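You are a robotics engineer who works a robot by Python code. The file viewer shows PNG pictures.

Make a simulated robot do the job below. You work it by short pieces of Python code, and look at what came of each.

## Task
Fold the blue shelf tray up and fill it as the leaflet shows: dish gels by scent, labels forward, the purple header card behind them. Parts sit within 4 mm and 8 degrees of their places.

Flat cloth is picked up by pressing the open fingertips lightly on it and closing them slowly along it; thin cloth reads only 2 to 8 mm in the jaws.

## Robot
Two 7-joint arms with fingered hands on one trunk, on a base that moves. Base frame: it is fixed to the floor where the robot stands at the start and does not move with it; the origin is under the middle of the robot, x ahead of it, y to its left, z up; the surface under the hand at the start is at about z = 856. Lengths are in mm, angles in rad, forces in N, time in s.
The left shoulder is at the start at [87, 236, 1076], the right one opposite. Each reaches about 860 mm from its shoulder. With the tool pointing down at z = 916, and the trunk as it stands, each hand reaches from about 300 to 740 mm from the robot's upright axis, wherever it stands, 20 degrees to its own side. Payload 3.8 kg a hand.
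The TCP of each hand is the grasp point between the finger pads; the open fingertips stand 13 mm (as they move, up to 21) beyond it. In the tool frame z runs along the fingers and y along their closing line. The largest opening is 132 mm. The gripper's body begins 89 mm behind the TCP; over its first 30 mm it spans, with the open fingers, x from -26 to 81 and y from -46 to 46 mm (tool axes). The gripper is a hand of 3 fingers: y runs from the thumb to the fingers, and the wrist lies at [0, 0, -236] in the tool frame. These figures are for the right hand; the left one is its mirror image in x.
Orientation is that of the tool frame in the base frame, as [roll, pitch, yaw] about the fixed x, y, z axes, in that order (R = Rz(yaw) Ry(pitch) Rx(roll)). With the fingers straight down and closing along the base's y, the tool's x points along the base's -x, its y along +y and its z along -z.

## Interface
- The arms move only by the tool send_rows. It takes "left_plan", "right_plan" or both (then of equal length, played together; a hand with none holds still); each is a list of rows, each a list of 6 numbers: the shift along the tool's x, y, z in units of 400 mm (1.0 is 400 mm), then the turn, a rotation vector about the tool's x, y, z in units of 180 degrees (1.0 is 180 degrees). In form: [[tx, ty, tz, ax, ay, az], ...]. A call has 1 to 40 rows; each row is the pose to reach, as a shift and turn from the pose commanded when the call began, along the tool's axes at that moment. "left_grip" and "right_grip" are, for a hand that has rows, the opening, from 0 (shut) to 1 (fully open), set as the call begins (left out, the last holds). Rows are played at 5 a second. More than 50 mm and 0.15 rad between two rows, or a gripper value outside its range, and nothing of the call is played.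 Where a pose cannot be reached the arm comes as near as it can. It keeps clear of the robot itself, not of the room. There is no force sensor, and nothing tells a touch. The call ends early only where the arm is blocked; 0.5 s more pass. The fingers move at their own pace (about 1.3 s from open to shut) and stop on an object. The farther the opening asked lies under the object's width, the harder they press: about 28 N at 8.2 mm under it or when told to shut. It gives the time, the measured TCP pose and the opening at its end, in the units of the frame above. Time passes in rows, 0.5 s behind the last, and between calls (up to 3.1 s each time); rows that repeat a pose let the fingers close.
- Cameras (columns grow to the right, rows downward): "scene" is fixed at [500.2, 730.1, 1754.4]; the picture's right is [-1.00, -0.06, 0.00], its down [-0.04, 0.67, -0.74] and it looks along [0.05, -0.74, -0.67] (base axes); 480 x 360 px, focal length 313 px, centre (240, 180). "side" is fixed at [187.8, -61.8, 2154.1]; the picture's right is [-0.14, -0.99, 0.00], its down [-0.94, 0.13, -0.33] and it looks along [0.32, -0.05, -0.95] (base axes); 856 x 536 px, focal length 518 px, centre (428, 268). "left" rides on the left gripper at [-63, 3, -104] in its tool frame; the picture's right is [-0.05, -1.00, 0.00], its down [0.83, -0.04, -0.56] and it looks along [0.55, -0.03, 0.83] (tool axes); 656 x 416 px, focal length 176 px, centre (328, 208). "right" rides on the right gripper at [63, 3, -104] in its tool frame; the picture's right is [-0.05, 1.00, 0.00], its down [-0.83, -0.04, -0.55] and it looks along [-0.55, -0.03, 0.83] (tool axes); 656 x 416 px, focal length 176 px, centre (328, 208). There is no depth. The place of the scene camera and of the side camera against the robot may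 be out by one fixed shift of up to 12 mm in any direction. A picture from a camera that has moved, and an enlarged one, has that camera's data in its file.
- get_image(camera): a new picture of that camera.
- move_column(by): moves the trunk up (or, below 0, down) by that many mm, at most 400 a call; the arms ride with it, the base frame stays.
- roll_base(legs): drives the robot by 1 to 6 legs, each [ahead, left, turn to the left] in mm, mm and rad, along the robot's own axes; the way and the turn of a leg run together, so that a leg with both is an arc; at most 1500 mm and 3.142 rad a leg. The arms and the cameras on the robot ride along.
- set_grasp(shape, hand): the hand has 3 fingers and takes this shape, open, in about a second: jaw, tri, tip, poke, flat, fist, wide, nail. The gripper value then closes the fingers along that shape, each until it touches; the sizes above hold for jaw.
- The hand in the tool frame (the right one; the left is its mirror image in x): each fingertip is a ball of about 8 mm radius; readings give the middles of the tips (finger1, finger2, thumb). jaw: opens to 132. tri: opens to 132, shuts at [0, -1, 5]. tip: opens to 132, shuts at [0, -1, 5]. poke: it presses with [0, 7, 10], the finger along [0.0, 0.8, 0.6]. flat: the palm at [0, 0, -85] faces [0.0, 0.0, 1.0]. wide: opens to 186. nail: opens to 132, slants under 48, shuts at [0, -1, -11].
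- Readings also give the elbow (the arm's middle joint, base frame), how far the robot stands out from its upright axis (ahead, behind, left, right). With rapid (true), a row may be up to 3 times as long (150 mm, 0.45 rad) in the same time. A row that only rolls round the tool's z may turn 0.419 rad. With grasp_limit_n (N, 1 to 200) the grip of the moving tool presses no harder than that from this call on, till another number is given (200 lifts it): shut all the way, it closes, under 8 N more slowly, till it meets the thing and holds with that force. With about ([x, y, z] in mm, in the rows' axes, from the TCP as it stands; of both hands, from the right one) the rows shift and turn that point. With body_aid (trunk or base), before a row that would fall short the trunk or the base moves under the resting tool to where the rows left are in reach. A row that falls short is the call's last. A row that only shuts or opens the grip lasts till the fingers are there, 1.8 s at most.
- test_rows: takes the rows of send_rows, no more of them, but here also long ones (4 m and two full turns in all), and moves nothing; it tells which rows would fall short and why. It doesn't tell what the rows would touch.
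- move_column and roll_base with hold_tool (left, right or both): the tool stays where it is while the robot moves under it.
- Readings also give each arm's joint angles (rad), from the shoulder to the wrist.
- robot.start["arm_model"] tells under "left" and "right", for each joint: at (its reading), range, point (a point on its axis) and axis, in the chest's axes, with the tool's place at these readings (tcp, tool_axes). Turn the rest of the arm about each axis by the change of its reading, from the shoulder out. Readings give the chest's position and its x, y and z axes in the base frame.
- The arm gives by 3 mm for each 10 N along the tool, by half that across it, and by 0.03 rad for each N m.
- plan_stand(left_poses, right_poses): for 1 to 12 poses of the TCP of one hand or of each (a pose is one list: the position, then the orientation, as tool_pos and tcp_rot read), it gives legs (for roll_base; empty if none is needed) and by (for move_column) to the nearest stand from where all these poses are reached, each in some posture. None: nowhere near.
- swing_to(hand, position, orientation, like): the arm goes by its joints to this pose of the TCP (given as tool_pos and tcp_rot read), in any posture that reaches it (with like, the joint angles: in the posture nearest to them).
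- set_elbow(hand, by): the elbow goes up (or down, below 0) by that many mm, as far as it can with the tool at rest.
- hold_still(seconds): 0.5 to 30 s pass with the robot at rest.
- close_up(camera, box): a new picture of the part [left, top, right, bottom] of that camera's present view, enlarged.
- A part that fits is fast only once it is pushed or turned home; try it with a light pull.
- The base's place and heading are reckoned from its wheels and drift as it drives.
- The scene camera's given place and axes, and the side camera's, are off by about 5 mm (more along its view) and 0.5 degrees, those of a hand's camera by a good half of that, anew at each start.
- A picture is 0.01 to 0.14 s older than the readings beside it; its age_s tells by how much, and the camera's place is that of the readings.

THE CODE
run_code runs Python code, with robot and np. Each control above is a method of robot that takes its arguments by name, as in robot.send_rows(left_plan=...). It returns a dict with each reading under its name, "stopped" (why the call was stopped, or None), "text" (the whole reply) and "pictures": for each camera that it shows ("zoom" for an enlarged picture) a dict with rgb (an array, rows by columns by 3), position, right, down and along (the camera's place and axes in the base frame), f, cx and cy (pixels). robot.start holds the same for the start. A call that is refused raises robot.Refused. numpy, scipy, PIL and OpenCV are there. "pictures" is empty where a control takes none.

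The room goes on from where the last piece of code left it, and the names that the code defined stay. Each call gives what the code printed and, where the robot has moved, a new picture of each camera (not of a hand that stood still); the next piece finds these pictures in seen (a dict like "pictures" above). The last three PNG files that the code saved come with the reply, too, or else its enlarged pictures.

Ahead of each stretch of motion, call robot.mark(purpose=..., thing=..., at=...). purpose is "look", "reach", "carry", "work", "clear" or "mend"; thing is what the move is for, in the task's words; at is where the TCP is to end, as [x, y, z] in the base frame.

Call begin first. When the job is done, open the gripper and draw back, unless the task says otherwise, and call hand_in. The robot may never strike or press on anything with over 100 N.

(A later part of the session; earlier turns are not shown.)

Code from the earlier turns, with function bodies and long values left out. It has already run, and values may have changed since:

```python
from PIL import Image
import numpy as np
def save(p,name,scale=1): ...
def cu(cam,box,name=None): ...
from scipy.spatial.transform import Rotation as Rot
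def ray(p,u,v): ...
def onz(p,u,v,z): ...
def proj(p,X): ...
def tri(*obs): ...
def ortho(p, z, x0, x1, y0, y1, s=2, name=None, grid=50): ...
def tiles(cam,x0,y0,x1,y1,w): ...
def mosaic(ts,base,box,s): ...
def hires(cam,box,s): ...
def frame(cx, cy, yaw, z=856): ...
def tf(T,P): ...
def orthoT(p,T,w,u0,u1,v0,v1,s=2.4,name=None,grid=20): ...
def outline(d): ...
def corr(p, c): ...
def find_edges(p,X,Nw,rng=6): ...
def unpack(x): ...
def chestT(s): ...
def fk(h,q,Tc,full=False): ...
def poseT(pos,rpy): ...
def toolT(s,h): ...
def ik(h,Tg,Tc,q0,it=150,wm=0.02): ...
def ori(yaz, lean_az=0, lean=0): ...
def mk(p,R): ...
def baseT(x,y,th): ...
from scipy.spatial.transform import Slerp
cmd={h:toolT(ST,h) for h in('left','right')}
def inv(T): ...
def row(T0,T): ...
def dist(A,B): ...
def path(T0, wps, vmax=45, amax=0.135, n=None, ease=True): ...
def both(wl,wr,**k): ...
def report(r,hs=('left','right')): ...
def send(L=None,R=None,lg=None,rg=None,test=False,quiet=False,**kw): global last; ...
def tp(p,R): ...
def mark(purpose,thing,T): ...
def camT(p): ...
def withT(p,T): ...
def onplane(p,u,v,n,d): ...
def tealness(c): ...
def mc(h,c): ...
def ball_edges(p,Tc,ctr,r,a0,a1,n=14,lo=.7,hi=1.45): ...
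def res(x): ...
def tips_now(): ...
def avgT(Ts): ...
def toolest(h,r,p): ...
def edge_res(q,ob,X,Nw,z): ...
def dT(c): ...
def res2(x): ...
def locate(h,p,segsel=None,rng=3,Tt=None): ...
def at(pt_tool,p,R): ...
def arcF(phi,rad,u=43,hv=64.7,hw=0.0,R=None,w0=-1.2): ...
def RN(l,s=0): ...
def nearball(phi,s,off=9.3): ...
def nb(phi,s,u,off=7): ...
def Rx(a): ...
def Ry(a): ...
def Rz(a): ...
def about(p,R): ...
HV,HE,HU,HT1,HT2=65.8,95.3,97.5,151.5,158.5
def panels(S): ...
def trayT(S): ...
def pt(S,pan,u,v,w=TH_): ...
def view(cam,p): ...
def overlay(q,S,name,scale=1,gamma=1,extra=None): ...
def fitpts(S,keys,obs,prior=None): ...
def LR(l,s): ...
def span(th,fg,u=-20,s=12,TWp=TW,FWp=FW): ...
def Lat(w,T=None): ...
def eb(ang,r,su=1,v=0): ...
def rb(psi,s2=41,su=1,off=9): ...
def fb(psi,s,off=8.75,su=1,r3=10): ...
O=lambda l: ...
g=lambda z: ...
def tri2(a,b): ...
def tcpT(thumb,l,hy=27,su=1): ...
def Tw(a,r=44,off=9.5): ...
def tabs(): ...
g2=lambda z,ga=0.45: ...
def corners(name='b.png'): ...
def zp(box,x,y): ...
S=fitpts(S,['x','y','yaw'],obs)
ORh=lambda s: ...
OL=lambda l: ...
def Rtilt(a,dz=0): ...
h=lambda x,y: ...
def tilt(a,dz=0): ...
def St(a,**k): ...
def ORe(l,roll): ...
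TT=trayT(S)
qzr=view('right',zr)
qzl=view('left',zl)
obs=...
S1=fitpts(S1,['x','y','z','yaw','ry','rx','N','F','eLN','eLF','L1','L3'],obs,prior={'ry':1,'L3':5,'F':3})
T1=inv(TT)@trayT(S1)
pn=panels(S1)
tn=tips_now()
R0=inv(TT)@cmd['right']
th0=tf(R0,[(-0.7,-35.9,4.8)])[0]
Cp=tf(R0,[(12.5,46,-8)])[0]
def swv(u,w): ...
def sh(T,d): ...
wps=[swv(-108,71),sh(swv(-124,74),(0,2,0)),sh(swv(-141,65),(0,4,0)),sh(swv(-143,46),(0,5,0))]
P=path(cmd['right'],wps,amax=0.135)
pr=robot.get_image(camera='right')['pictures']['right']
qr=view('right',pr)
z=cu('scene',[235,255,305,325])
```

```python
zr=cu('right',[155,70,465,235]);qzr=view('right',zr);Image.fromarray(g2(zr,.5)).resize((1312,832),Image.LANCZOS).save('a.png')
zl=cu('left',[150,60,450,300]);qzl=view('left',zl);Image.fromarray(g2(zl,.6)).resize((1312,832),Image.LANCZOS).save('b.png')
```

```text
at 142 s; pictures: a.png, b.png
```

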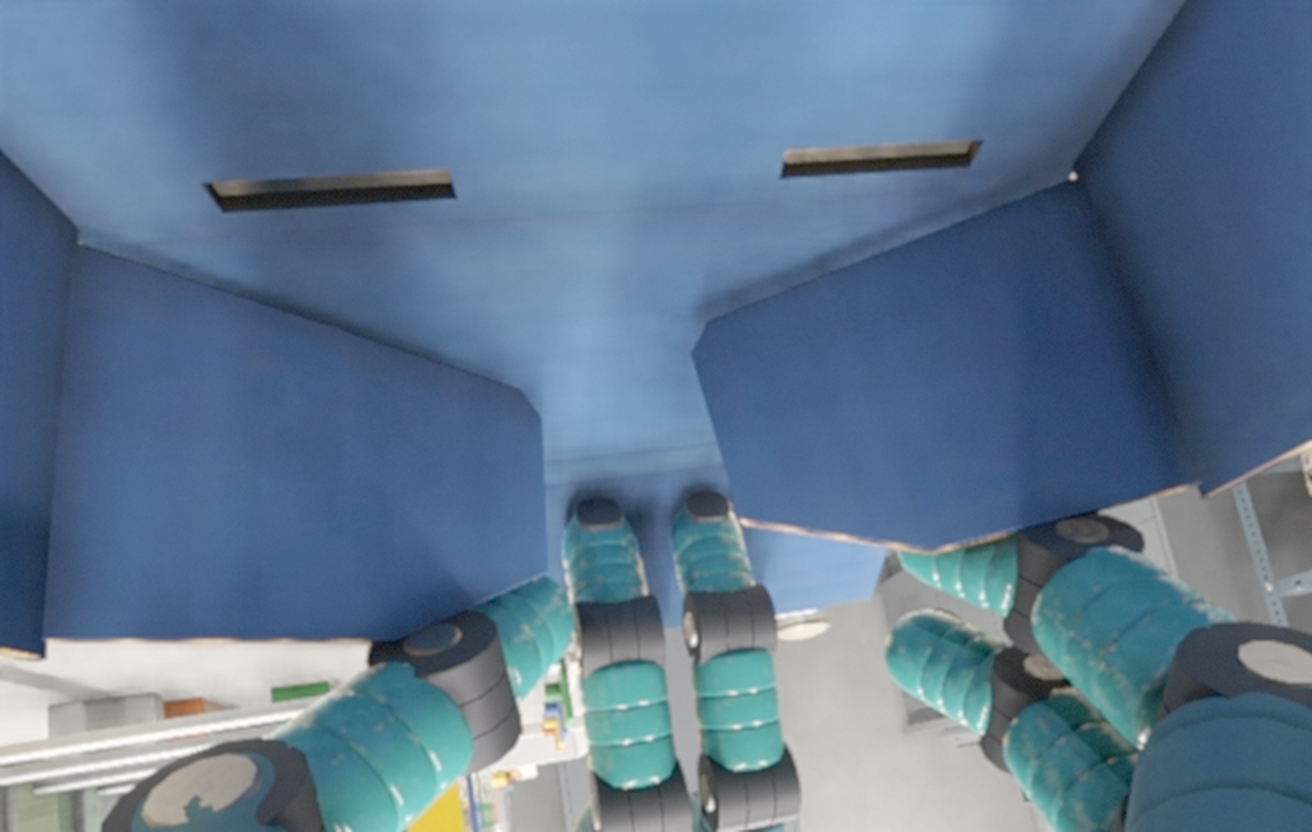

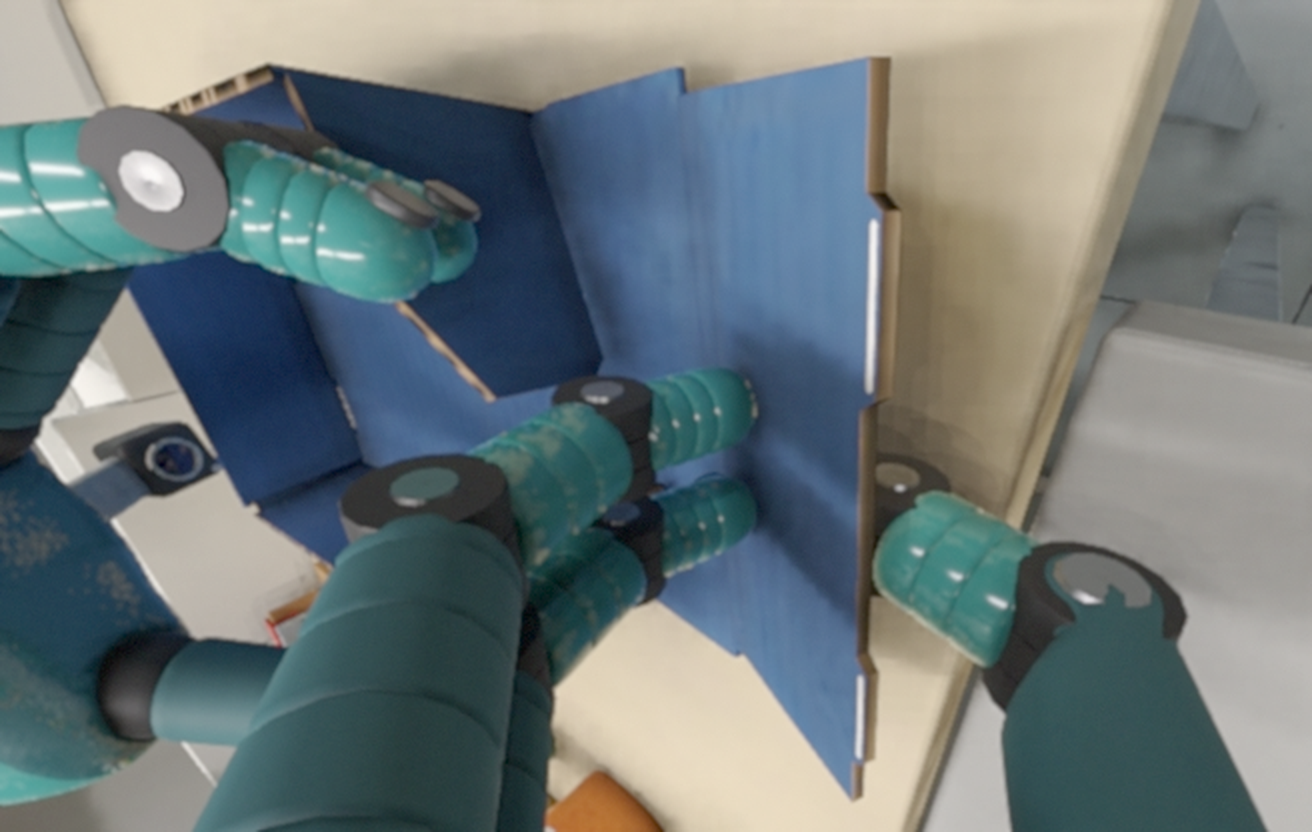

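```python
obs=[(qzr,'base',(-89.4,48.3),h(204,184)),(qzr,'base',(-89.4,20.8),h(451,169)),(qzr,'base',(-89.4,-20.8),h(783,150)),(qzr,'base',(-89.4,-48.3),h(983,140)),
(qzr,'eLF',(-156.4,72.6),h(541,418)),(qzr,'eLF',(-156.4,100.6),h(547,572)),(qzr,'eLF',(-152,68.3),h(520,389)),(qzr,'F',(-95.5,118.4),h(44,654)),
(qzr,'eLN',(-156.4,-72.6),h(692,352)),(qzr,'eLN',(-156.4,-100.6),h(738,518)),(qzr,'eLN',(-131.5,-114.1),h(922,549)),(qzr,'N',(-95.5,-118.4),h(1203,495)),
(qzl,'L1',(-HT1,-67),h(678,69)),(qzl,'L1',(-HT1,67),h(737,654)),(qzl,'L3',(-209.2,-59.8),h(869,58)),(qzl,'L3',(-209.2,59.8),h(852,797)),(qzl,'eLN',(-156.4,-100.6,0),h(495,399)),(qzl,'N',(-95.5,-118.4,0),h(268,65)),
(qzl,'F',(95.5,118.4),h(252,513))]
S1.update(yaw=-8)
S1=fitpts(S1,['x','y','z','yaw','ry','rx','N','F','eLN','eLF','L1','L2','L3'],obs,prior={'ry':1,'L3':8,'L2':8,'F':3})
T1=inv(TT)@trayT(S1);pn=panels(S1)
print('corners w',tf(T1,[(98,66,0),(98,-66,0),(-97.5,66,0),(-97.5,-66,0)]).round(1).tolist())
for k,sv in(('eLN',-1),('eLF',1)):print(k,tf(pn[k][0],[(-95.3,sv*116.5,0),(-131.5,sv*114.1,0),(-156.4,sv*100.6,0),(-152,sv*68.3,0)]).round(1).tolist())
tn=tips_now();print(tf(inv(trayT(S1)),tn['right']),tf(inv(trayT(S1)),tn['left']))
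print('flap',tf(pn['L1'][0],[(-HT1,0,0)]),tf(pn['L3'][0],[(-HT2,0,0),(-209.2,0,0)]))
print(inv(trayT(S1))@cmd['right'])
```

```text
{'x': 445.83, 'y': 139.88, 'yaw': -8.58, 'N': 84.91, 'F': 84.59, 'R1': 90, 'eRF': 90, 'eRN': 90, 'R2': 90, 'R3': 90, 'z': 851.22, 'ry': 0.15, 'eLN': 71.47, 'eLF': 53.73, 'L1': 9.7, 'L2': 4.44, 'L3': 15.64, 'rx': -0.03} res [0.5 0.3 0.4 0.5 0.3 0.2 0.8 0.9 0.5 0.3 1.4 0.9 0.2 0.1 0.2 0.4 0.4 0.5 0.5]
corners w [[82.5, 114.6, 0.2], [106.0, -15.3, 0.3], [-109.9, 79.8, 0.7], [-86.4, -50.1, 0.8]]
eLN [[-96.2, -70.6, 51.4], [-107.7, -36.2, 52.0], [-115.6, -11.5, 40.7], [-114.2, -12.8, 8.1]]
eLF [[-96.0, 71.1, 51.3], [-117.4, 41.8, 51.7], [-132.2, 20.6, 40.1], [-129.6, 21.1, 7.6]]
[[-118.7   -46.06   45.45]
 [-136.    -45.64   62.4 ]
 [-137.35   23.94   45.43]] [[-166.    -13.75   27.34]
 [-163.5     9.88   27.36]
 [-180.22    0.28   16.31]]
flap [[-150.88    0.      9.11]] [[-157.96    0.     10.93]
 [-201.97    0.     36.11]]
[[   0.69    0.15   -0.71 -129.52]
 [   0.     -0.98   -0.21   -9.9 ]
 [  -0.73    0.14   -0.67   52.9 ]
 [   0.      0.      0.      1.  ]]
at 142 s; pictures: scene, side
```

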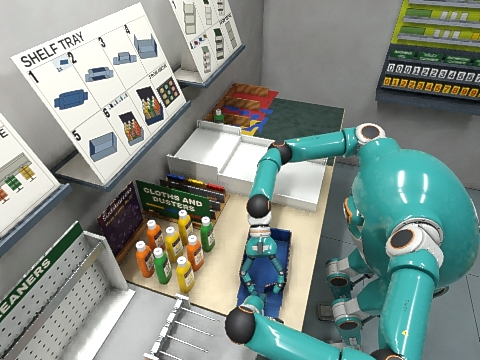

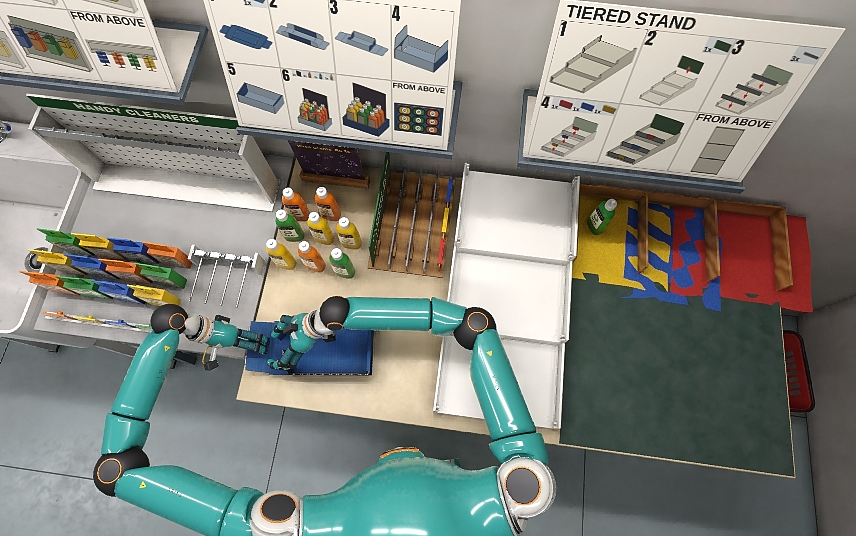

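```python
S.update(x=S1['x'],y=S1['y'],yaw=S1['yaw']);TT=trayT(S)
R0=inv(TT)@cmd['right']
Cp=tf(R0,[(12,44,-10)])[0];print(Cp)
def rot(axis,deg,d=(0,0,0),B=None):
    a=np.array(axis,float);a/=np.linalg.norm(a)
    return TT@mk(d,np.eye(3))@about(Cp,Rot.from_rotvec(a*np.radians(deg)).as_matrix())@(R0 if B is None else B)
ax=np.cross(tf(R0,[(0,-40,5)])[0]-Cp,[0,0,-1])
P=[rot(ax,1.5,(-1,2,-0.5)),rot(ax,4.5,(-2,4,-1.5)),rot(ax,7,(-2,5,-2))]
for T in P:
    Tq=inv(TT)@T;print(tf(Tq,[(0,-41,4.8),(0,-50,-15),(12,41,5),(12,50,-15),(81,-12,-89),(81,12,-89)]).round(0).tolist())
r=send(R=P,rg=66/186)
zr=cu('right',[155,70,465,235]);qzr=view('right',zr);overlay(qzr,S1,'a.png',scale=2,gamma=0.5)
z=cu('scene',[235,255,305,325]);overlay(view('scene',z),S1,'b.png',scale=2.5)
```

```text
[-107.41  -50.86   57.94]
[[-140.0, 31.0, 42.0], [-127.0, 44.0, 54.0], [-119.0, -49.0, 47.0], [-104.0, -54.0, 62.0], [-13.0, 22.0, 52.0], [-10.0, -1.0, 56.0]]
[[-140.0, 32.0, 37.0], [-128.0, 46.0, 48.0], [-120.0, -48.0, 46.0], [-105.0, -51.0, 61.0], [-14.0, 24.0, 49.0], [-11.0, 1.0, 54.0]]
[[-140.0, 32.0, 32.0], [-128.0, 46.0, 43.0], [-120.0, -47.0, 45.0], [-105.0, -50.0, 61.0], [-14.0, 24.0, 47.0], [-11.0, 2.0, 53.0]]
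right tray pos [-130.2   -5.4   46. ] meas-cmd [ 0.9  0.3 -0.2] rot err [ 0.1 -0.   0.1] gap 63.1 tips [[11.8, 42.7, 6.0], [-12.0, 36.9, 4.7], [0.7, -40.5, 4.3]] q [ 1.88  0.31 -1.16  1.27  1.82 -0.94 -1.83]
t 142.6 stopped None chest [39.2, -0.0, 1078.4]
at 143 s; pictures: scene, right, side, a.png, b.png
```

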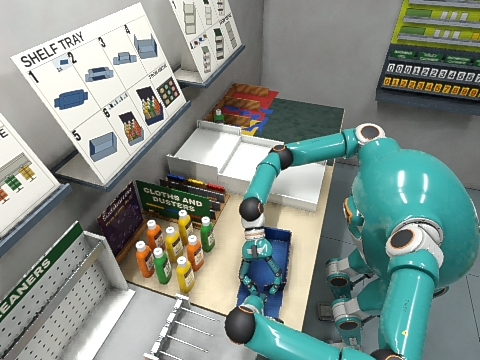

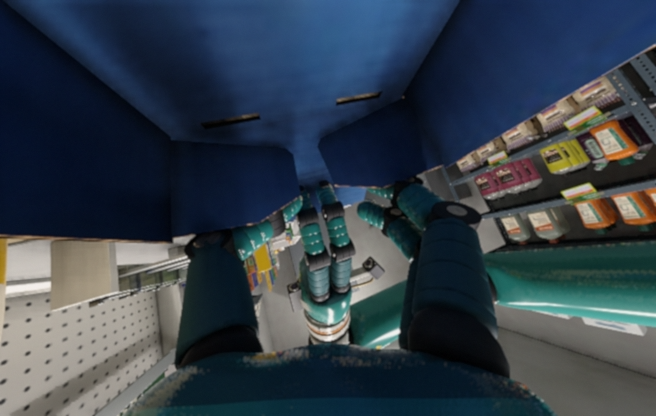

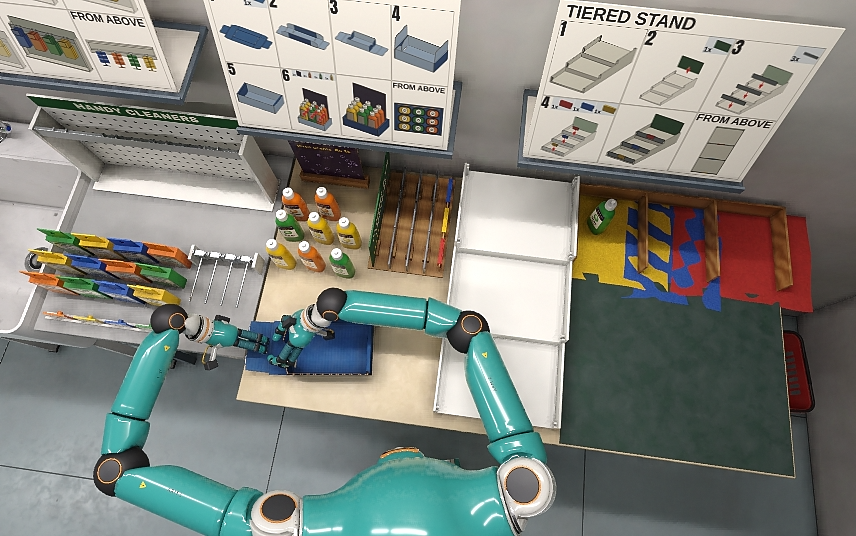

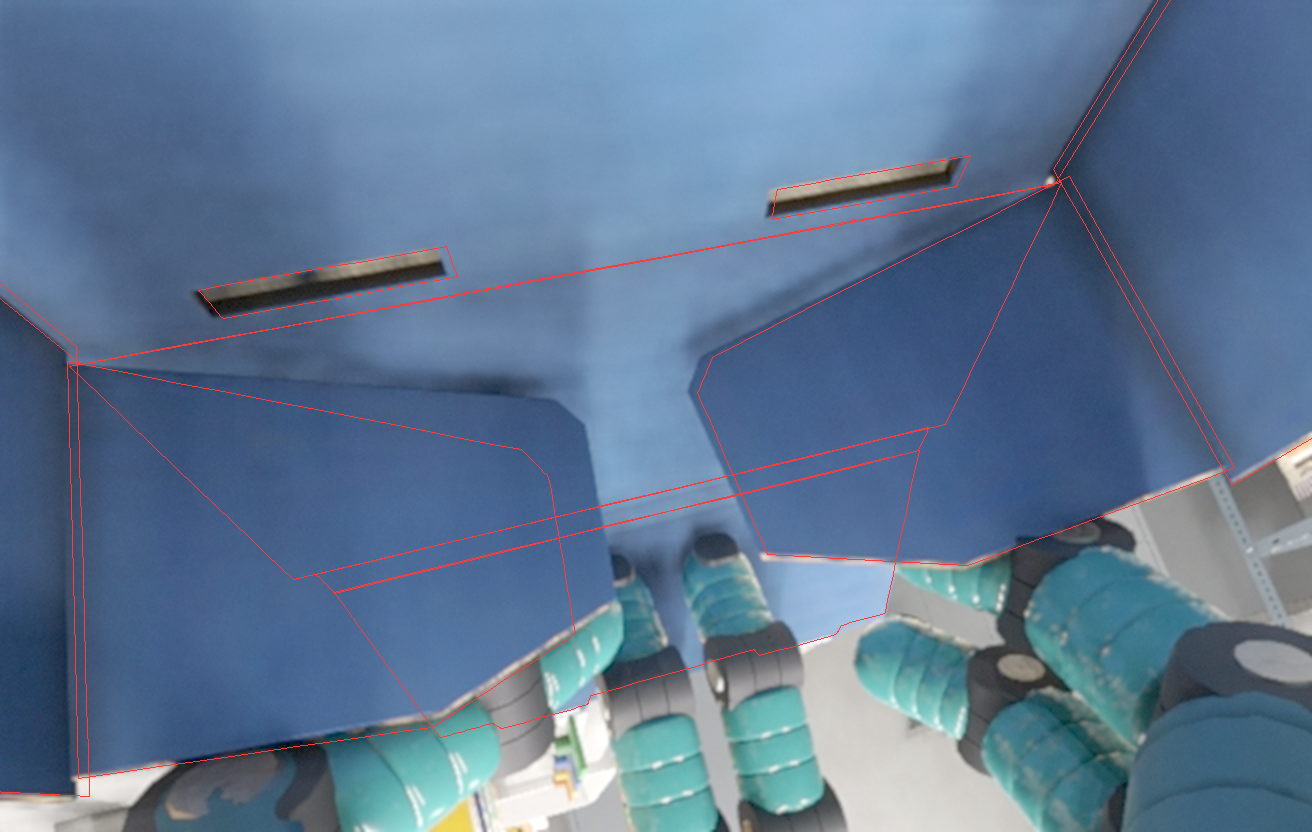

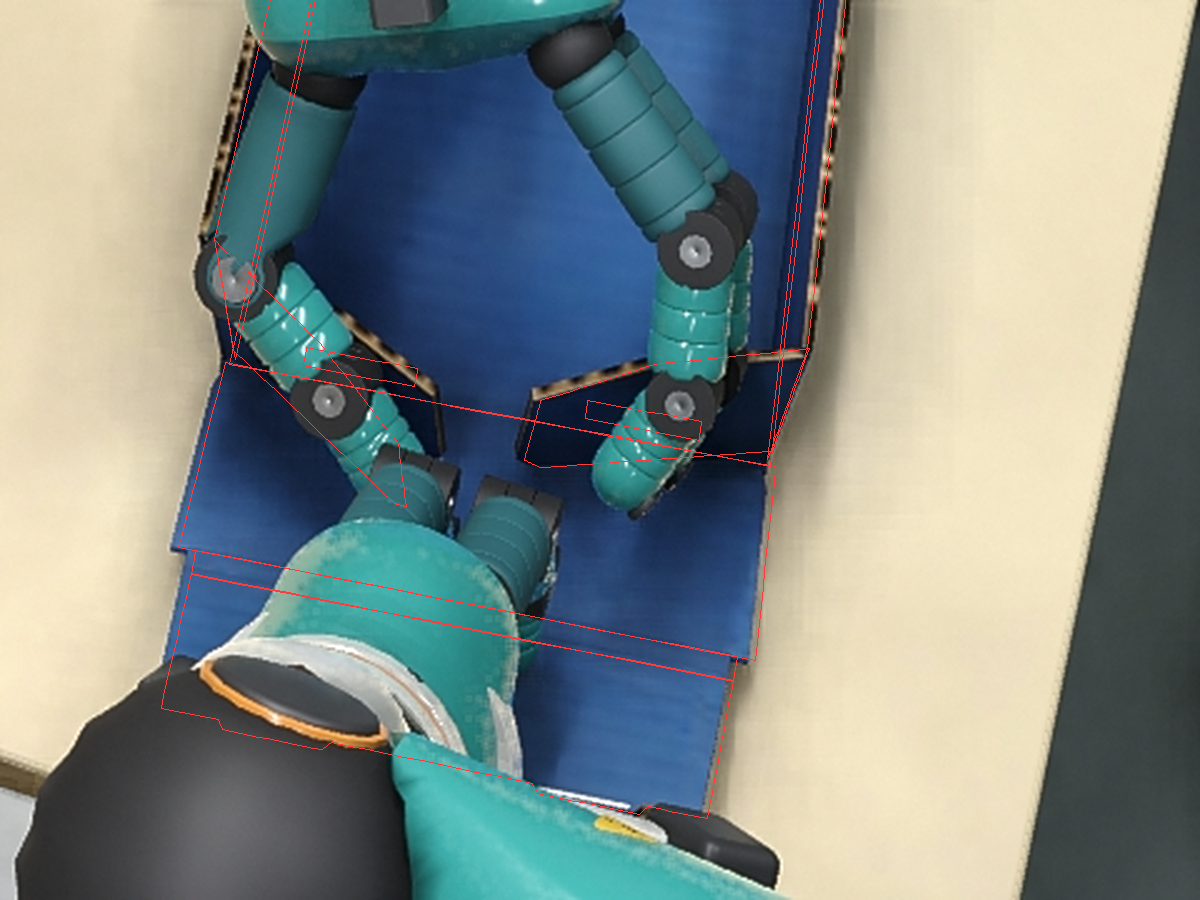

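```python
Tg=tp((-114.5,0,53.5),ORe(45,9))
P=path(cmd['right'],[Tg],amax=0.09)
for T in P:
    Tq=inv(TT)@T;print(tf(Tq,[(0,-34,4.8),(0,-45,-15),(12,34,5),(12,45,-15)]).round(0).tolist())
mark('work','left ears of the shelf tray',P[-1])
r=send(R=P,rg=50/186);report(r,['left'])
S1.update(eLN=90,eLF=90,N=88,F=88)
zr=cu('right',[155,70,465,235]);qzr=view('right',zr);overlay(qzr,S1,'a.png',scale=2,gamma=0.5)
z=cu('scene',[235,255,305,325]);overlay(view('scene',z),S1,'b.png',scale=2.5)
```

```text
[[-136.0, 27.0, 36.0], [-123.0, 42.0, 47.0], [-120.0, -40.0, 44.0], [-105.0, -46.0, 60.0]]
[[-130.0, 29.0, 39.0], [-116.0, 43.0, 50.0], [-118.0, -39.0, 44.0], [-104.0, -46.0, 60.0]]
[[-123.0, 31.0, 42.0], [-109.0, 44.0, 54.0], [-116.0, -38.0, 45.0], [-102.0, -46.0, 60.0]]
[[-117.0, 33.0, 45.0], [-102.0, 44.0, 58.0], [-114.0, -36.0, 45.0], [-101.0, -46.0, 61.0]]
[[-114.0, 34.0, 46.0], [-99.0, 44.0, 59.0], [-113.0, -35.0, 45.0], [-100.0, -46.0, 61.0]]
right tray pos [-115.2   -1.3   55.2] meas-cmd [-0.7 -1.3  1.7] rot err [ 0.  -0.2 -0. ] gap 45.1 tips [[12.1, 30.0, 5.4], [-12.2, 30.2, 4.7], [-0.2, -30.0, 4.4]] q [ 2.    0.44 -1.34  1.59  1.4  -0.76 -1.19]
t 144.4 stopped None chest [39.9, -0.4, 1079.3]
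left tray pos [-174.8   -0.3   25.6] meas-cmd [ 1.   0.1 -1.4] rot err [ 0.  -0.1 -0.1] gap 4.3 tips [[-11.7, 11.0, 5.4], [12.1, 8.9, 3.7], [-0.4, -8.8, 4.5]] q [ 1.22  1.52 -0.73  1.58 -0.94  1.5   1.63]
t 144.4 stopped None chest [39.9, -0.4, 1079.3]
at 144 s; pictures: scene, right, side, a.png, b.png
```

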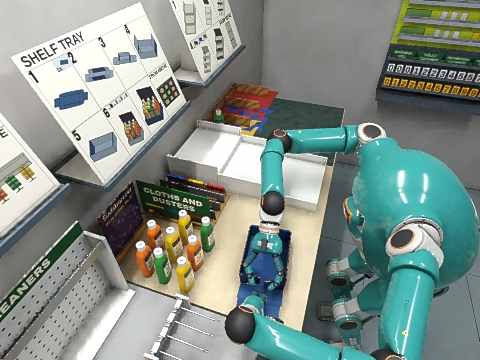

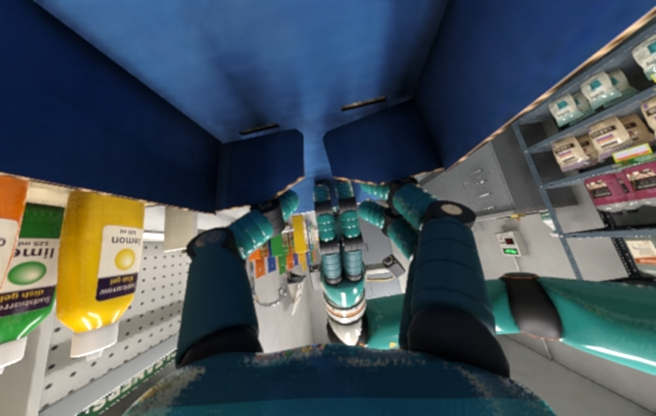

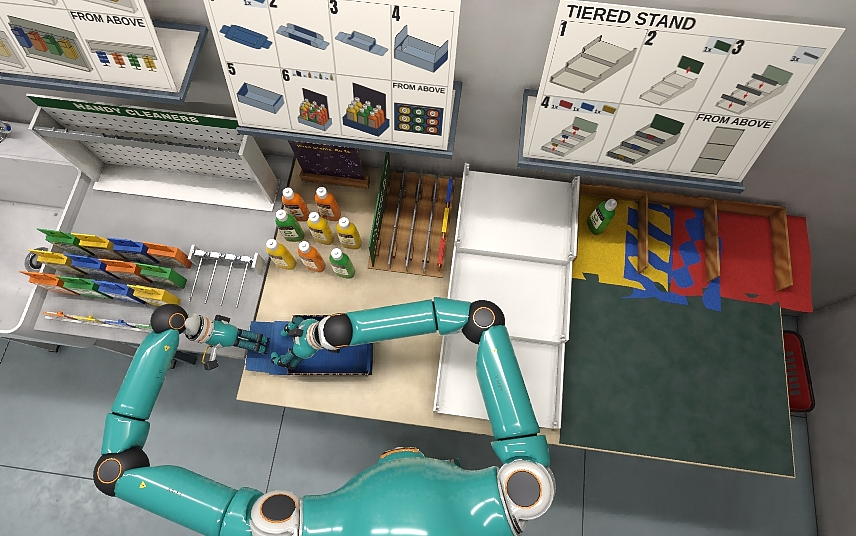

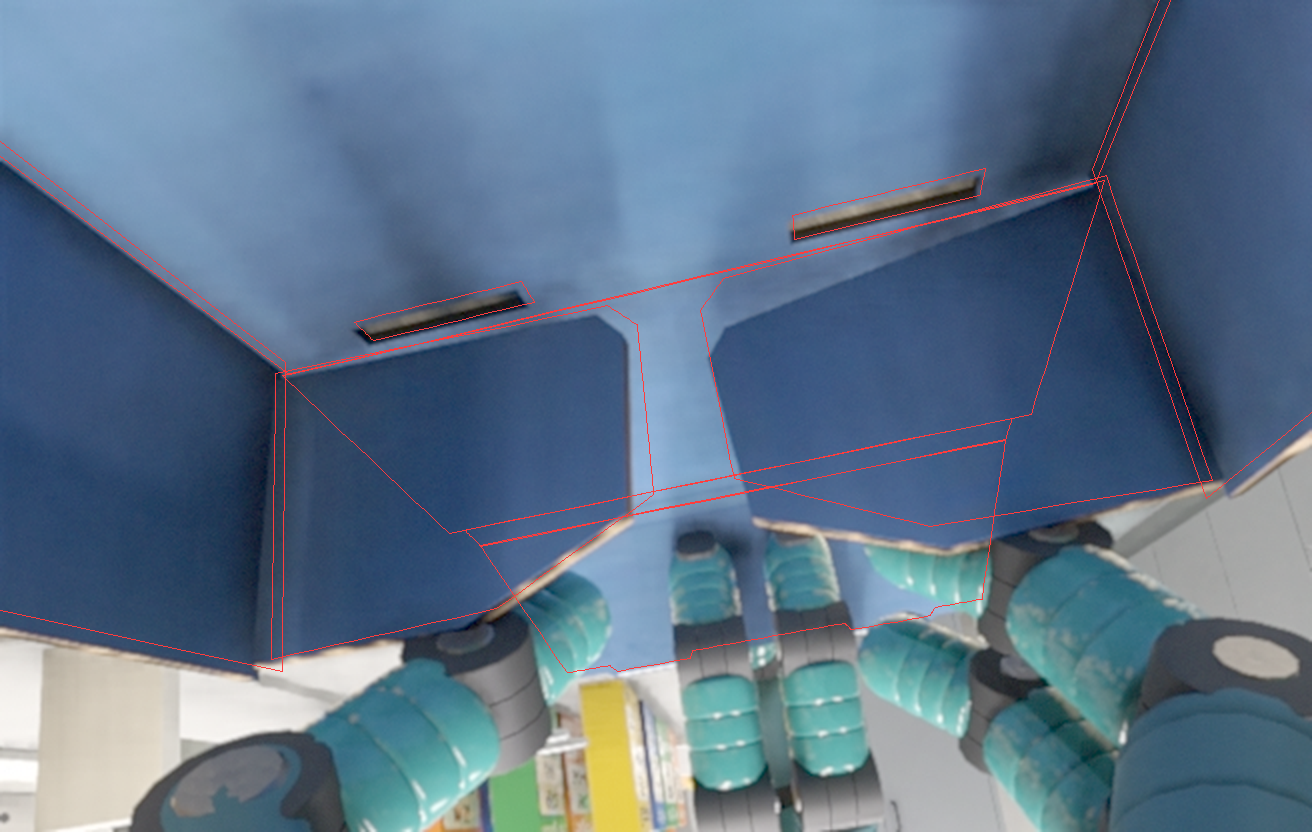

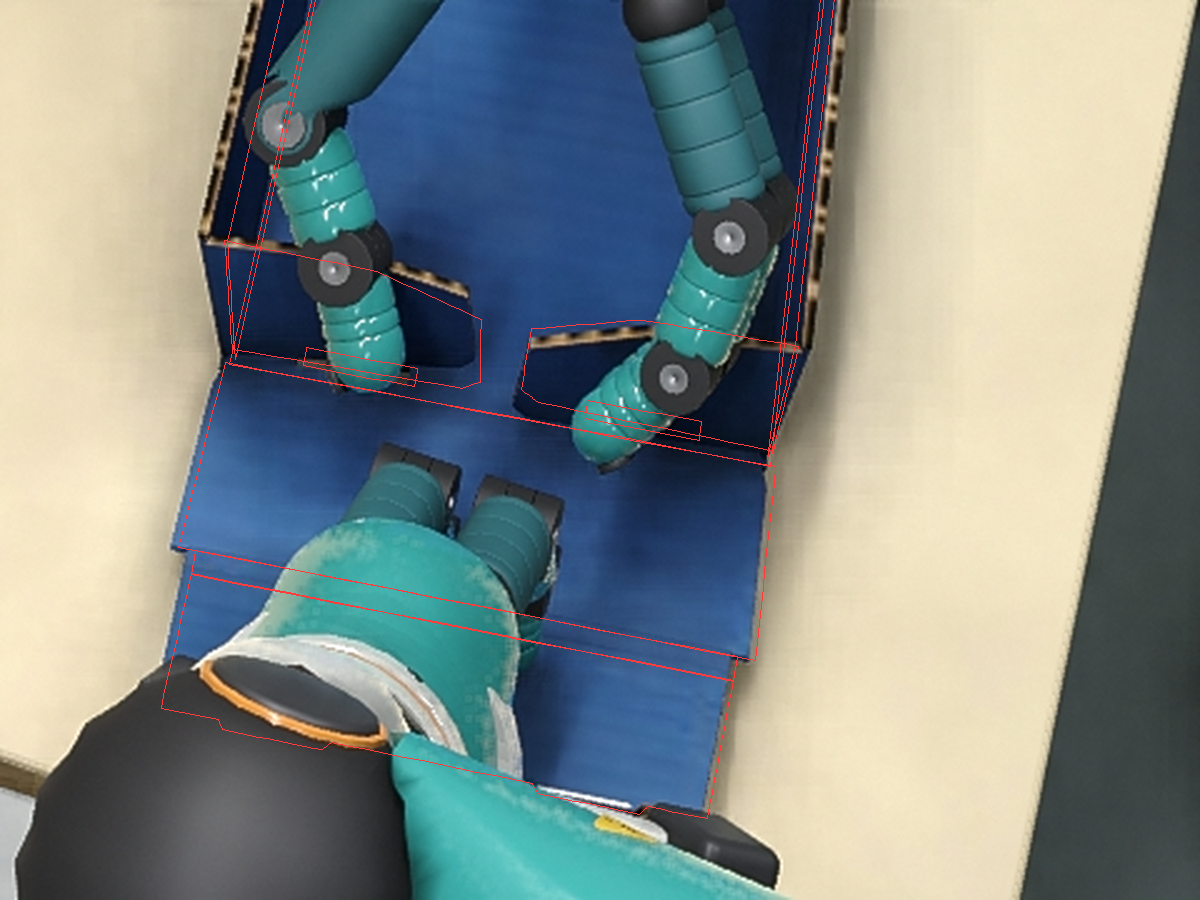

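```python
L0=inv(TT)@cmd['left'];R0=inv(TT)@cmd['right'];print(L0)
PP=np.array([0,0.6,4.5]);p0=tf(L0,[PP])[0];print(p0)
C1=np.array([-97.5,0,1.3])
def Larc(d,lean,yf):
    p=tf(about(C1,Ry(d)),[p0])[0]
    R=Slerp([0,1],Rot.from_matrix([Ry(36-lean)@L0[:3,:3],OL(lean)]))(yf).as_matrix()
    return at(PP,p,R)
ds=[3,9,15,21,27,33,38]
PL=[Larc(d,36-d*0.88,min(1,d/33)) for d in ds]
Cp=tf(R0,[(0,-41,-10)])[0]
zax=R0[:3,2]
PR=[rot((0,0,1),a,-zax*b) for a,b in ((1.5,0),(2.8,0),(2.8,0),(2.8,0),(2.8,2),(2.8,5),(2.8,7))]
for a,b in zip(PL,PR):
    A=inv(TT)@a;B=inv(TT)@b
    la=tf(A,[(-12,10,4.5),(-12,25,-15),(-12,42,-48),(12,10,4.5),(12,25,-15),(12,42,-48),(0,35,-89)]);rb_=tf(B,[(-12,30,5),(-12,41,-15),(-12,52,-48),(0,-30,5),(0,-41,-15),(0,-52,-48),(-26,0,-89),(-26,0,-119)])
    D=np.linalg.norm(la[:,None]-rb_[None],axis=2)
    print(A[:3,3].round(0),'min',D.min().round(1),np.unravel_index(D.argmin(),D.shape),rb_[0].round(0),tf(B,[(12,41,-10)]).round(0))
r=send(PL,PR,test=True)
```

```text
[[   0.14    0.8     0.58 -175.82]
 [   0.99   -0.11   -0.08   -0.4 ]
 [  -0.      0.59   -0.81   26.96]
 [   0.      0.      0.      1.  ]]
[-172.72   -0.84   23.68]
[-174.   -0.   31.] min 38.6 (np.int64(1), np.int64(0)) [-128.  -28.   62.] [[-101.  -42.   57.]]
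[-171.   -1.   39.] min 34.5 (np.int64(1), np.int64(0)) [-126.  -29.   62.] [[-100.  -42.   57.]]
[-167.   -1.   46.] min 29.8 (np.int64(1), np.int64(0)) [-126.  -29.   62.] [[-100.  -42.   57.]]
[-162.   -1.   53.] min 26.6 (np.int64(1), np.int64(0)) [-126.  -29.   62.] [[-100.  -42.   57.]]
[-156.   -1.   60.] min 25.1 (np.int64(1), np.int64(0)) [-125.  -29.   63.] [[-98. -42.  58.]]
[-150.   -1.   65.] min 23.1 (np.int64(0), np.int64(0)) [-123.  -29.   65.] [[-96. -42.  60.]]
[-144.   -1.   70.] min 20.3 (np.int64(0), np.int64(0)) [-121.  -29.   67.] [[-95. -42.  62.]]
every row is in reach
left fingertips at the last pose, as now bent (base frame): [[453.0, 273.0, 915.0], [477.0, 271.0, 916.0], [468.0, 291.0, 915.0]]
right fingertips at the last pose, as now bent (base frame): [[429.0, 247.0, 901.0], [435.0, 264.0, 917.0], [490.0, 242.0, 903.0]]
at 144 s; pictures: scene, side
```

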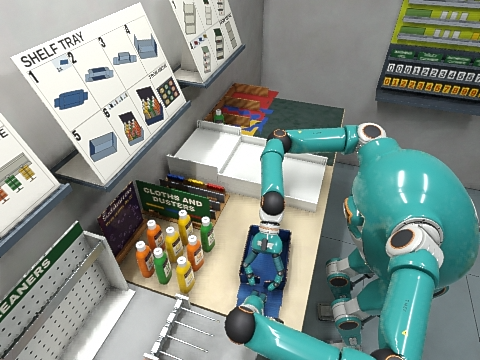

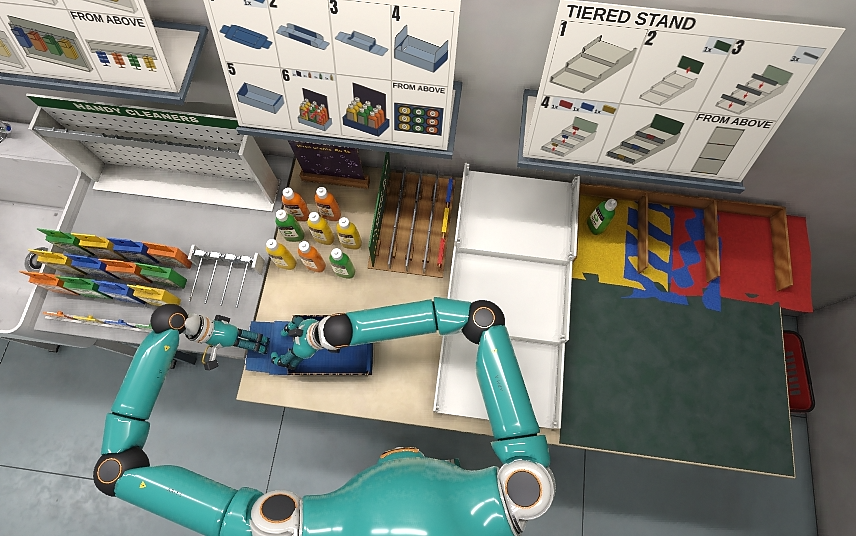

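```python
mark('work','left end wall of the shelf tray',PL[-1])
r=send(PL,PR)
S1.update(L1=46,L2=6,L3=14,N=86,F=86)
zr=cu('right',[155,70,465,275]);qzr=view('right',zr);overlay(qzr,S1,'a.png',scale=2,gamma=0.5)
pl=robot.get_image(camera='left')['pictures']['left'];ql=view('left',pl);overlay(ql,S1,'c.png',scale=2,gamma=0.7)
z=cu('side',[215,300,385,400]);overlay(view('side',z),S1,'b.png',scale=1.5)
```

```text
left tray pos [-143.3    0.2   68. ] meas-cmd [ 0.5  1.  -1.7] rot err [ 0.2  0.  -0.1] gap 3.5 tips [[-11.8, 10.2, 5.0], [12.0, 11.2, 5.1], [-0.4, -8.8, 4.5]] q [ 1.56  1.46 -0.82  1.96 -1.41  1.7   2.33]
right tray pos [-108.4   -0.7   58.6] meas-cmd [-0.9 -0.2  0.2] rot err [ 0.1 -0.3  0.3] gap 48.9 tips [[11.5, 31.5, 5.5], [-11.0, 32.5, 4.6], [-0.2, -33.4, 3.9]] q [ 1.99  0.46 -1.31  1.59  1.48 -0.78 -1.3 ]
t 146.3 stopped None chest [39.8, -0.5, 1079.3]
at 146 s; pictures: scene, right, left, side, a.png, c.png, b.png
```

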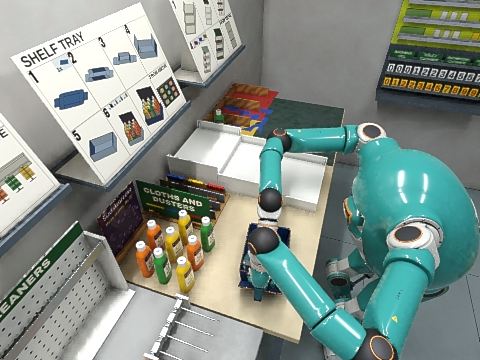

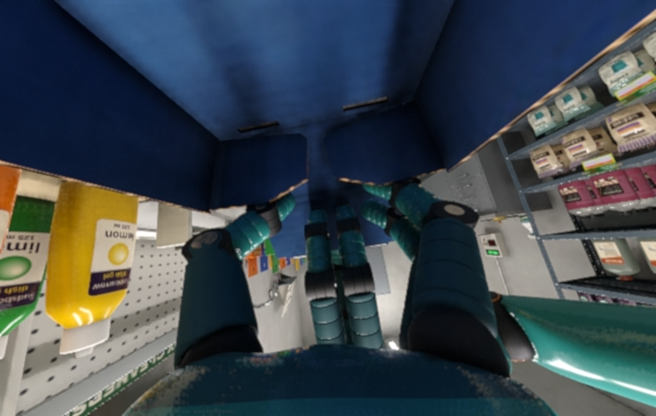

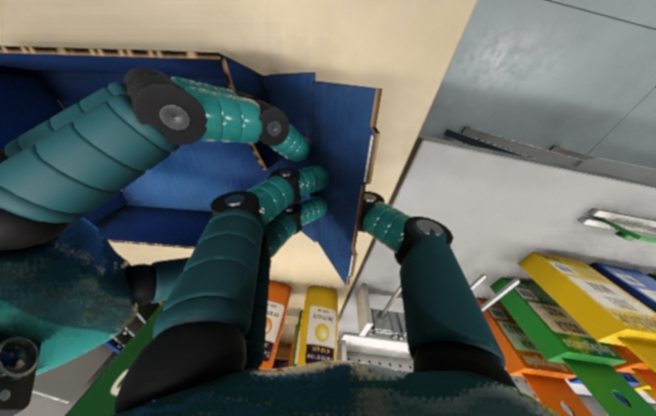

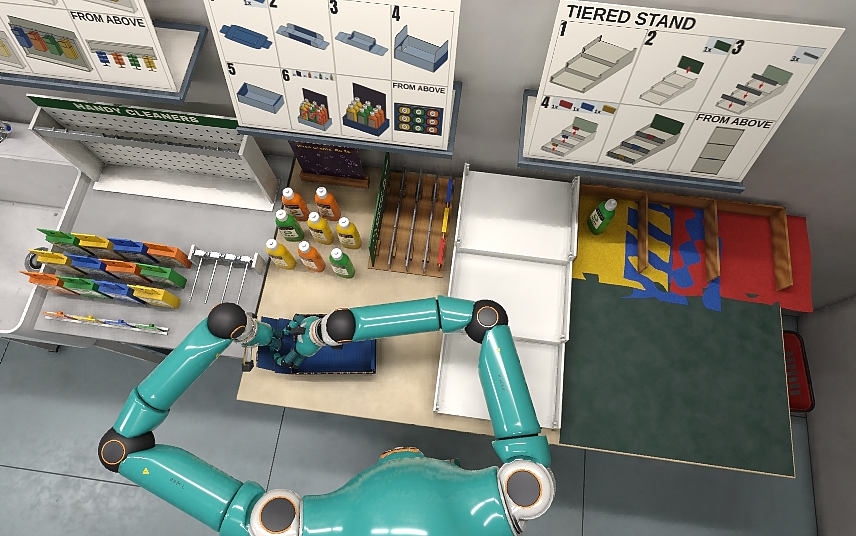

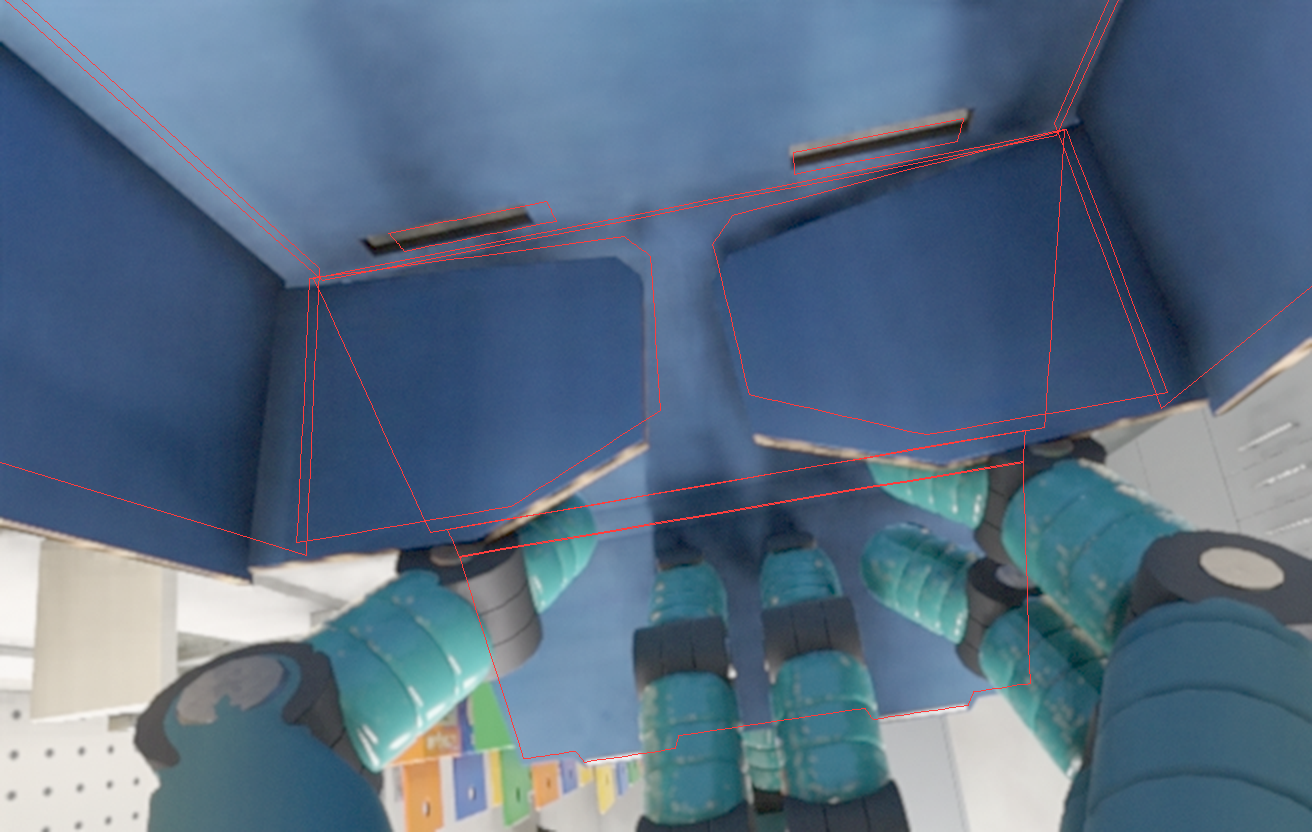

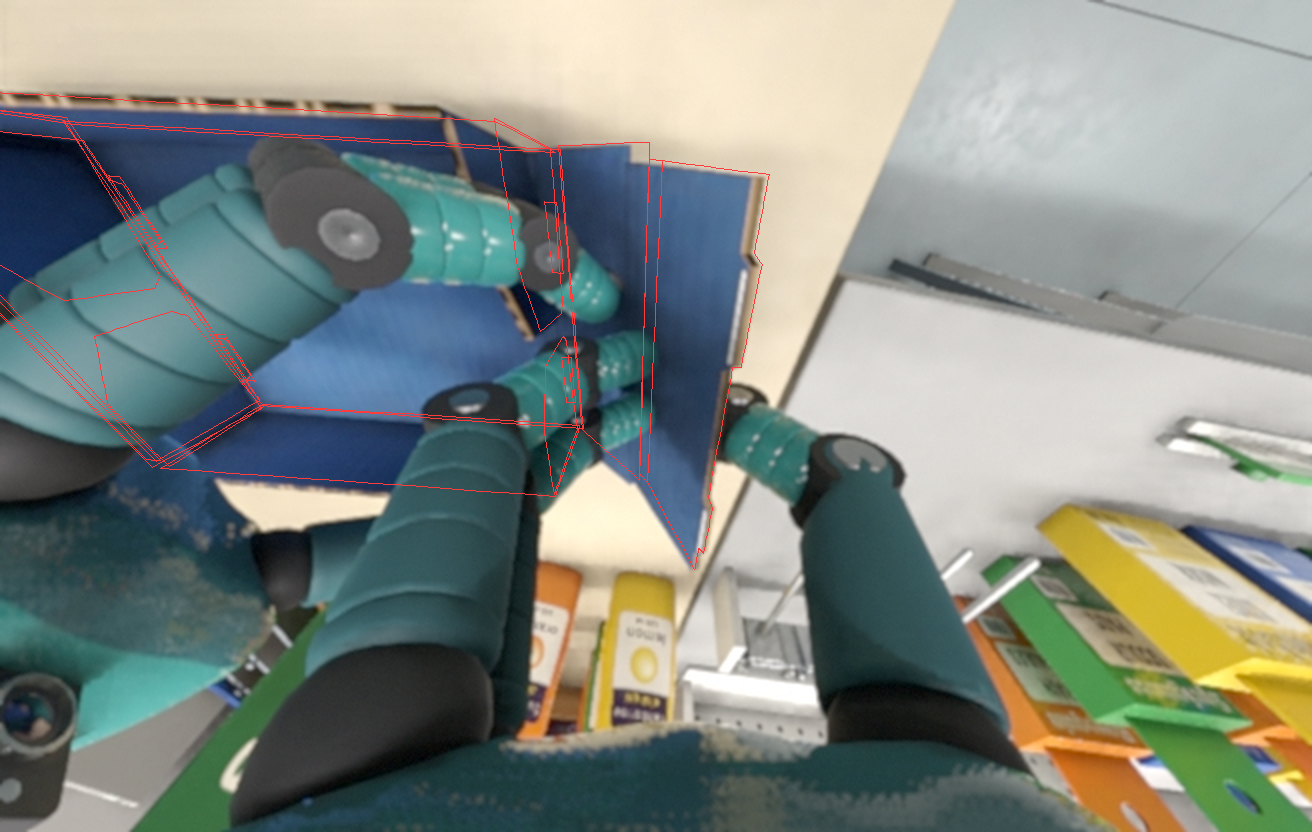

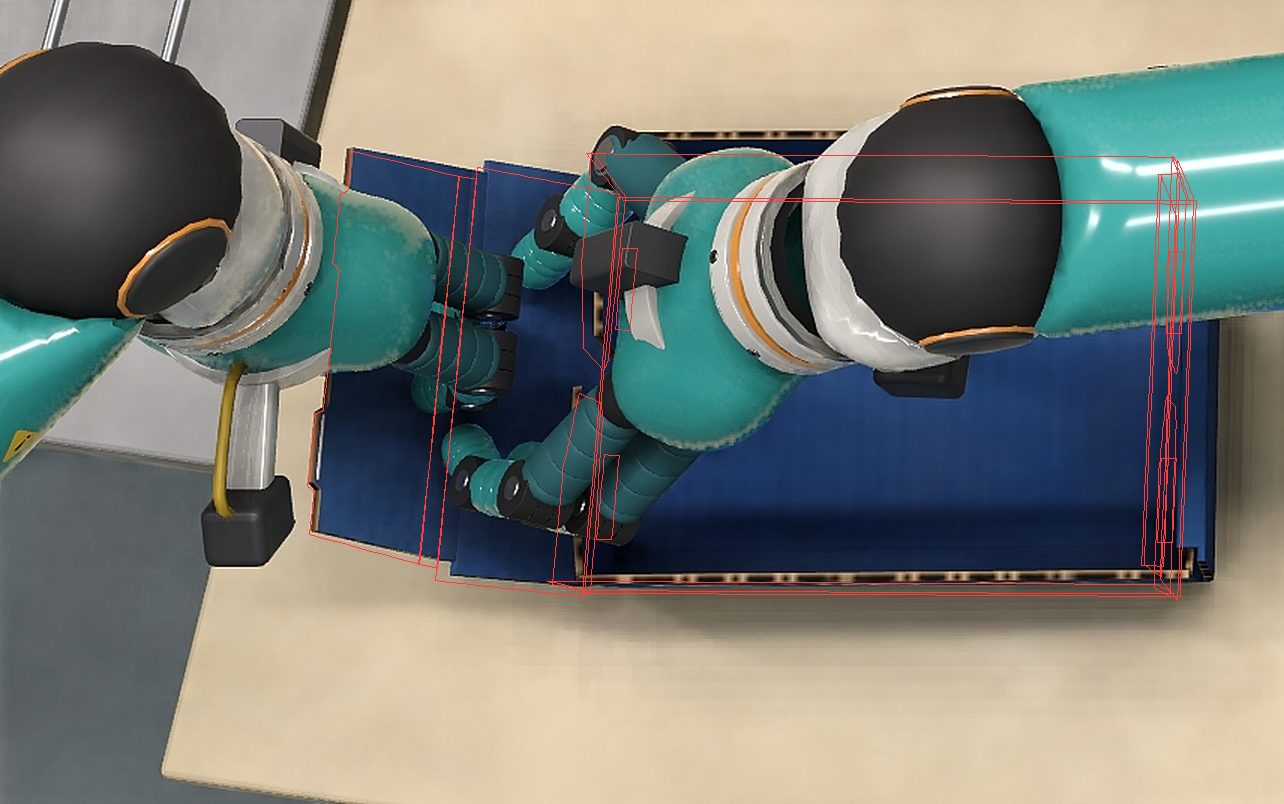

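```python
qsd=view('side',z)
k15=lambda x,y:(x/1.5,y/1.5)
obs=[(qzr,'base',(-89.4,48.3),h(361,240)),(qzr,'base',(-89.4,20.8),h(524,206)),(qzr,'base',(-89.4,-20.8),h(790,148)),(qzr,'base',(-89.4,-48.3),h(973,109)),
(qzr,'eLF',(-156.4,72.6),h(641,280)),(qzr,'eLF',(-156.4,100.6),h(646,442)),(qzr,'eLF',(-152,68.3),h(614,257)),(qzr,'F',(-95.5,118.4),h(248,578)),
(qzr,'eLN',(-156.4,-100.6),h(753,435)),(qzr,'N',(-95.5,-118.4),h(1214,410)),(qzr,'L3',(-209.2,59.8),h(521,762)),(qzr,'L3',(-209.2,-59.8),h(1030,684)),
(ql,'L1',(-HT1,-67),h(628,145)),(ql,'L3',(-209.2,-59.8),h(752,178)),(ql,'L3',(-209.2,59.8),h(691,567)),(ql,'N',(-95.5,-118.4,0),h(440,106)),
(qsd,'L3',(-209.2,59.8),k15(354,149)),(qsd,'L3',(-209.2,-59.8),k15(316,531)),(qsd,'L1',(-HT1,67),k15(487,161)),(qsd,'L1',(-HT1,-67),k15(451,574)),(qsd,'R1',(HT1,-67,0),k15(1200,579))]
S1=fitpts(S1,['x','y','z','yaw','ry','rx','N','F','eLN','eLF','L1','L2','L3'],obs,prior={'ry':2,'L3':8,'L2':8,'F':3})
T1=inv(TT)@trayT(S1);pn=panels(S1)
print('corners w',tf(T1,[(98,66,0),(98,-66,0),(-97.5,66,0),(-97.5,-66,0)]).round(1).tolist())
for k,sv in(('eLN',-1),('eLF',1)):print(k,tf(pn[k][0],[(-95.3,sv*116.5,0),(-131.5,sv*114.1,0),(-156.4,sv*100.6,0),(-152,sv*68.3,0)]).round(1).tolist())
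tn=tips_now();print(tf(inv(trayT(S1)),tn['right']),tf(inv(trayT(S1)),tn['left']))
print('flap',tf(pn['L1'][0],[(-HT1,0,0)]),tf(pn['L3'][0],[(-HT2,0,0),(-209.2,0,0)]))
```

```text
{'x': 446.53, 'y': 131.89, 'yaw': -8.26, 'N': 84.78, 'F': 84.88, 'R1': 90, 'eRF': 90, 'eRN': 90, 'R2': 90, 'R3': 90, 'z': 852.67, 'ry': 2.7, 'eLN': 82.05, 'eLF': 86.19, 'L1': 38.32, 'L2': 4.98, 'L3': 16.92, 'rx': 0.2} res [1.1 0.9 0.6 0.5 0.1 0.2 0.2 0.6 0.7 0.4 0.4 0.3 1.1 1.2 1.9 0.3 0.4 0.4 0.6 0.9 1.8]
corners w [[105.3, 68.4, -2.4], [106.1, -63.6, -2.9], [-90.0, 67.3, 6.8], [-89.2, -64.7, 6.3]]
eLN [[-96.2, -70.5, 51.4], [-101.2, -34.6, 52.3], [-104.6, -8.8, 41.0], [-104.0, -10.2, 8.5]]
eLF [[-96.2, 70.4, 51.4], [-98.6, 34.2, 52.2], [-100.3, 8.2, 41.0], [-100.0, 9.7, 8.4]]
[[-114.26  -35.84   43.12]
 [-131.74  -32.14   59.3 ]
 [-117.88   30.34   44.72]] [[-144.35  -13.8    55.64]
 [-142.84   10.67   55.63]
 [-163.3    -1.39   54.7 ]]
flap [[-140.42    0.     33.68]] [[-145.74    0.     38.74]
 [-170.92    0.     82.74]]
at 146 s; pictures: scene, side
```

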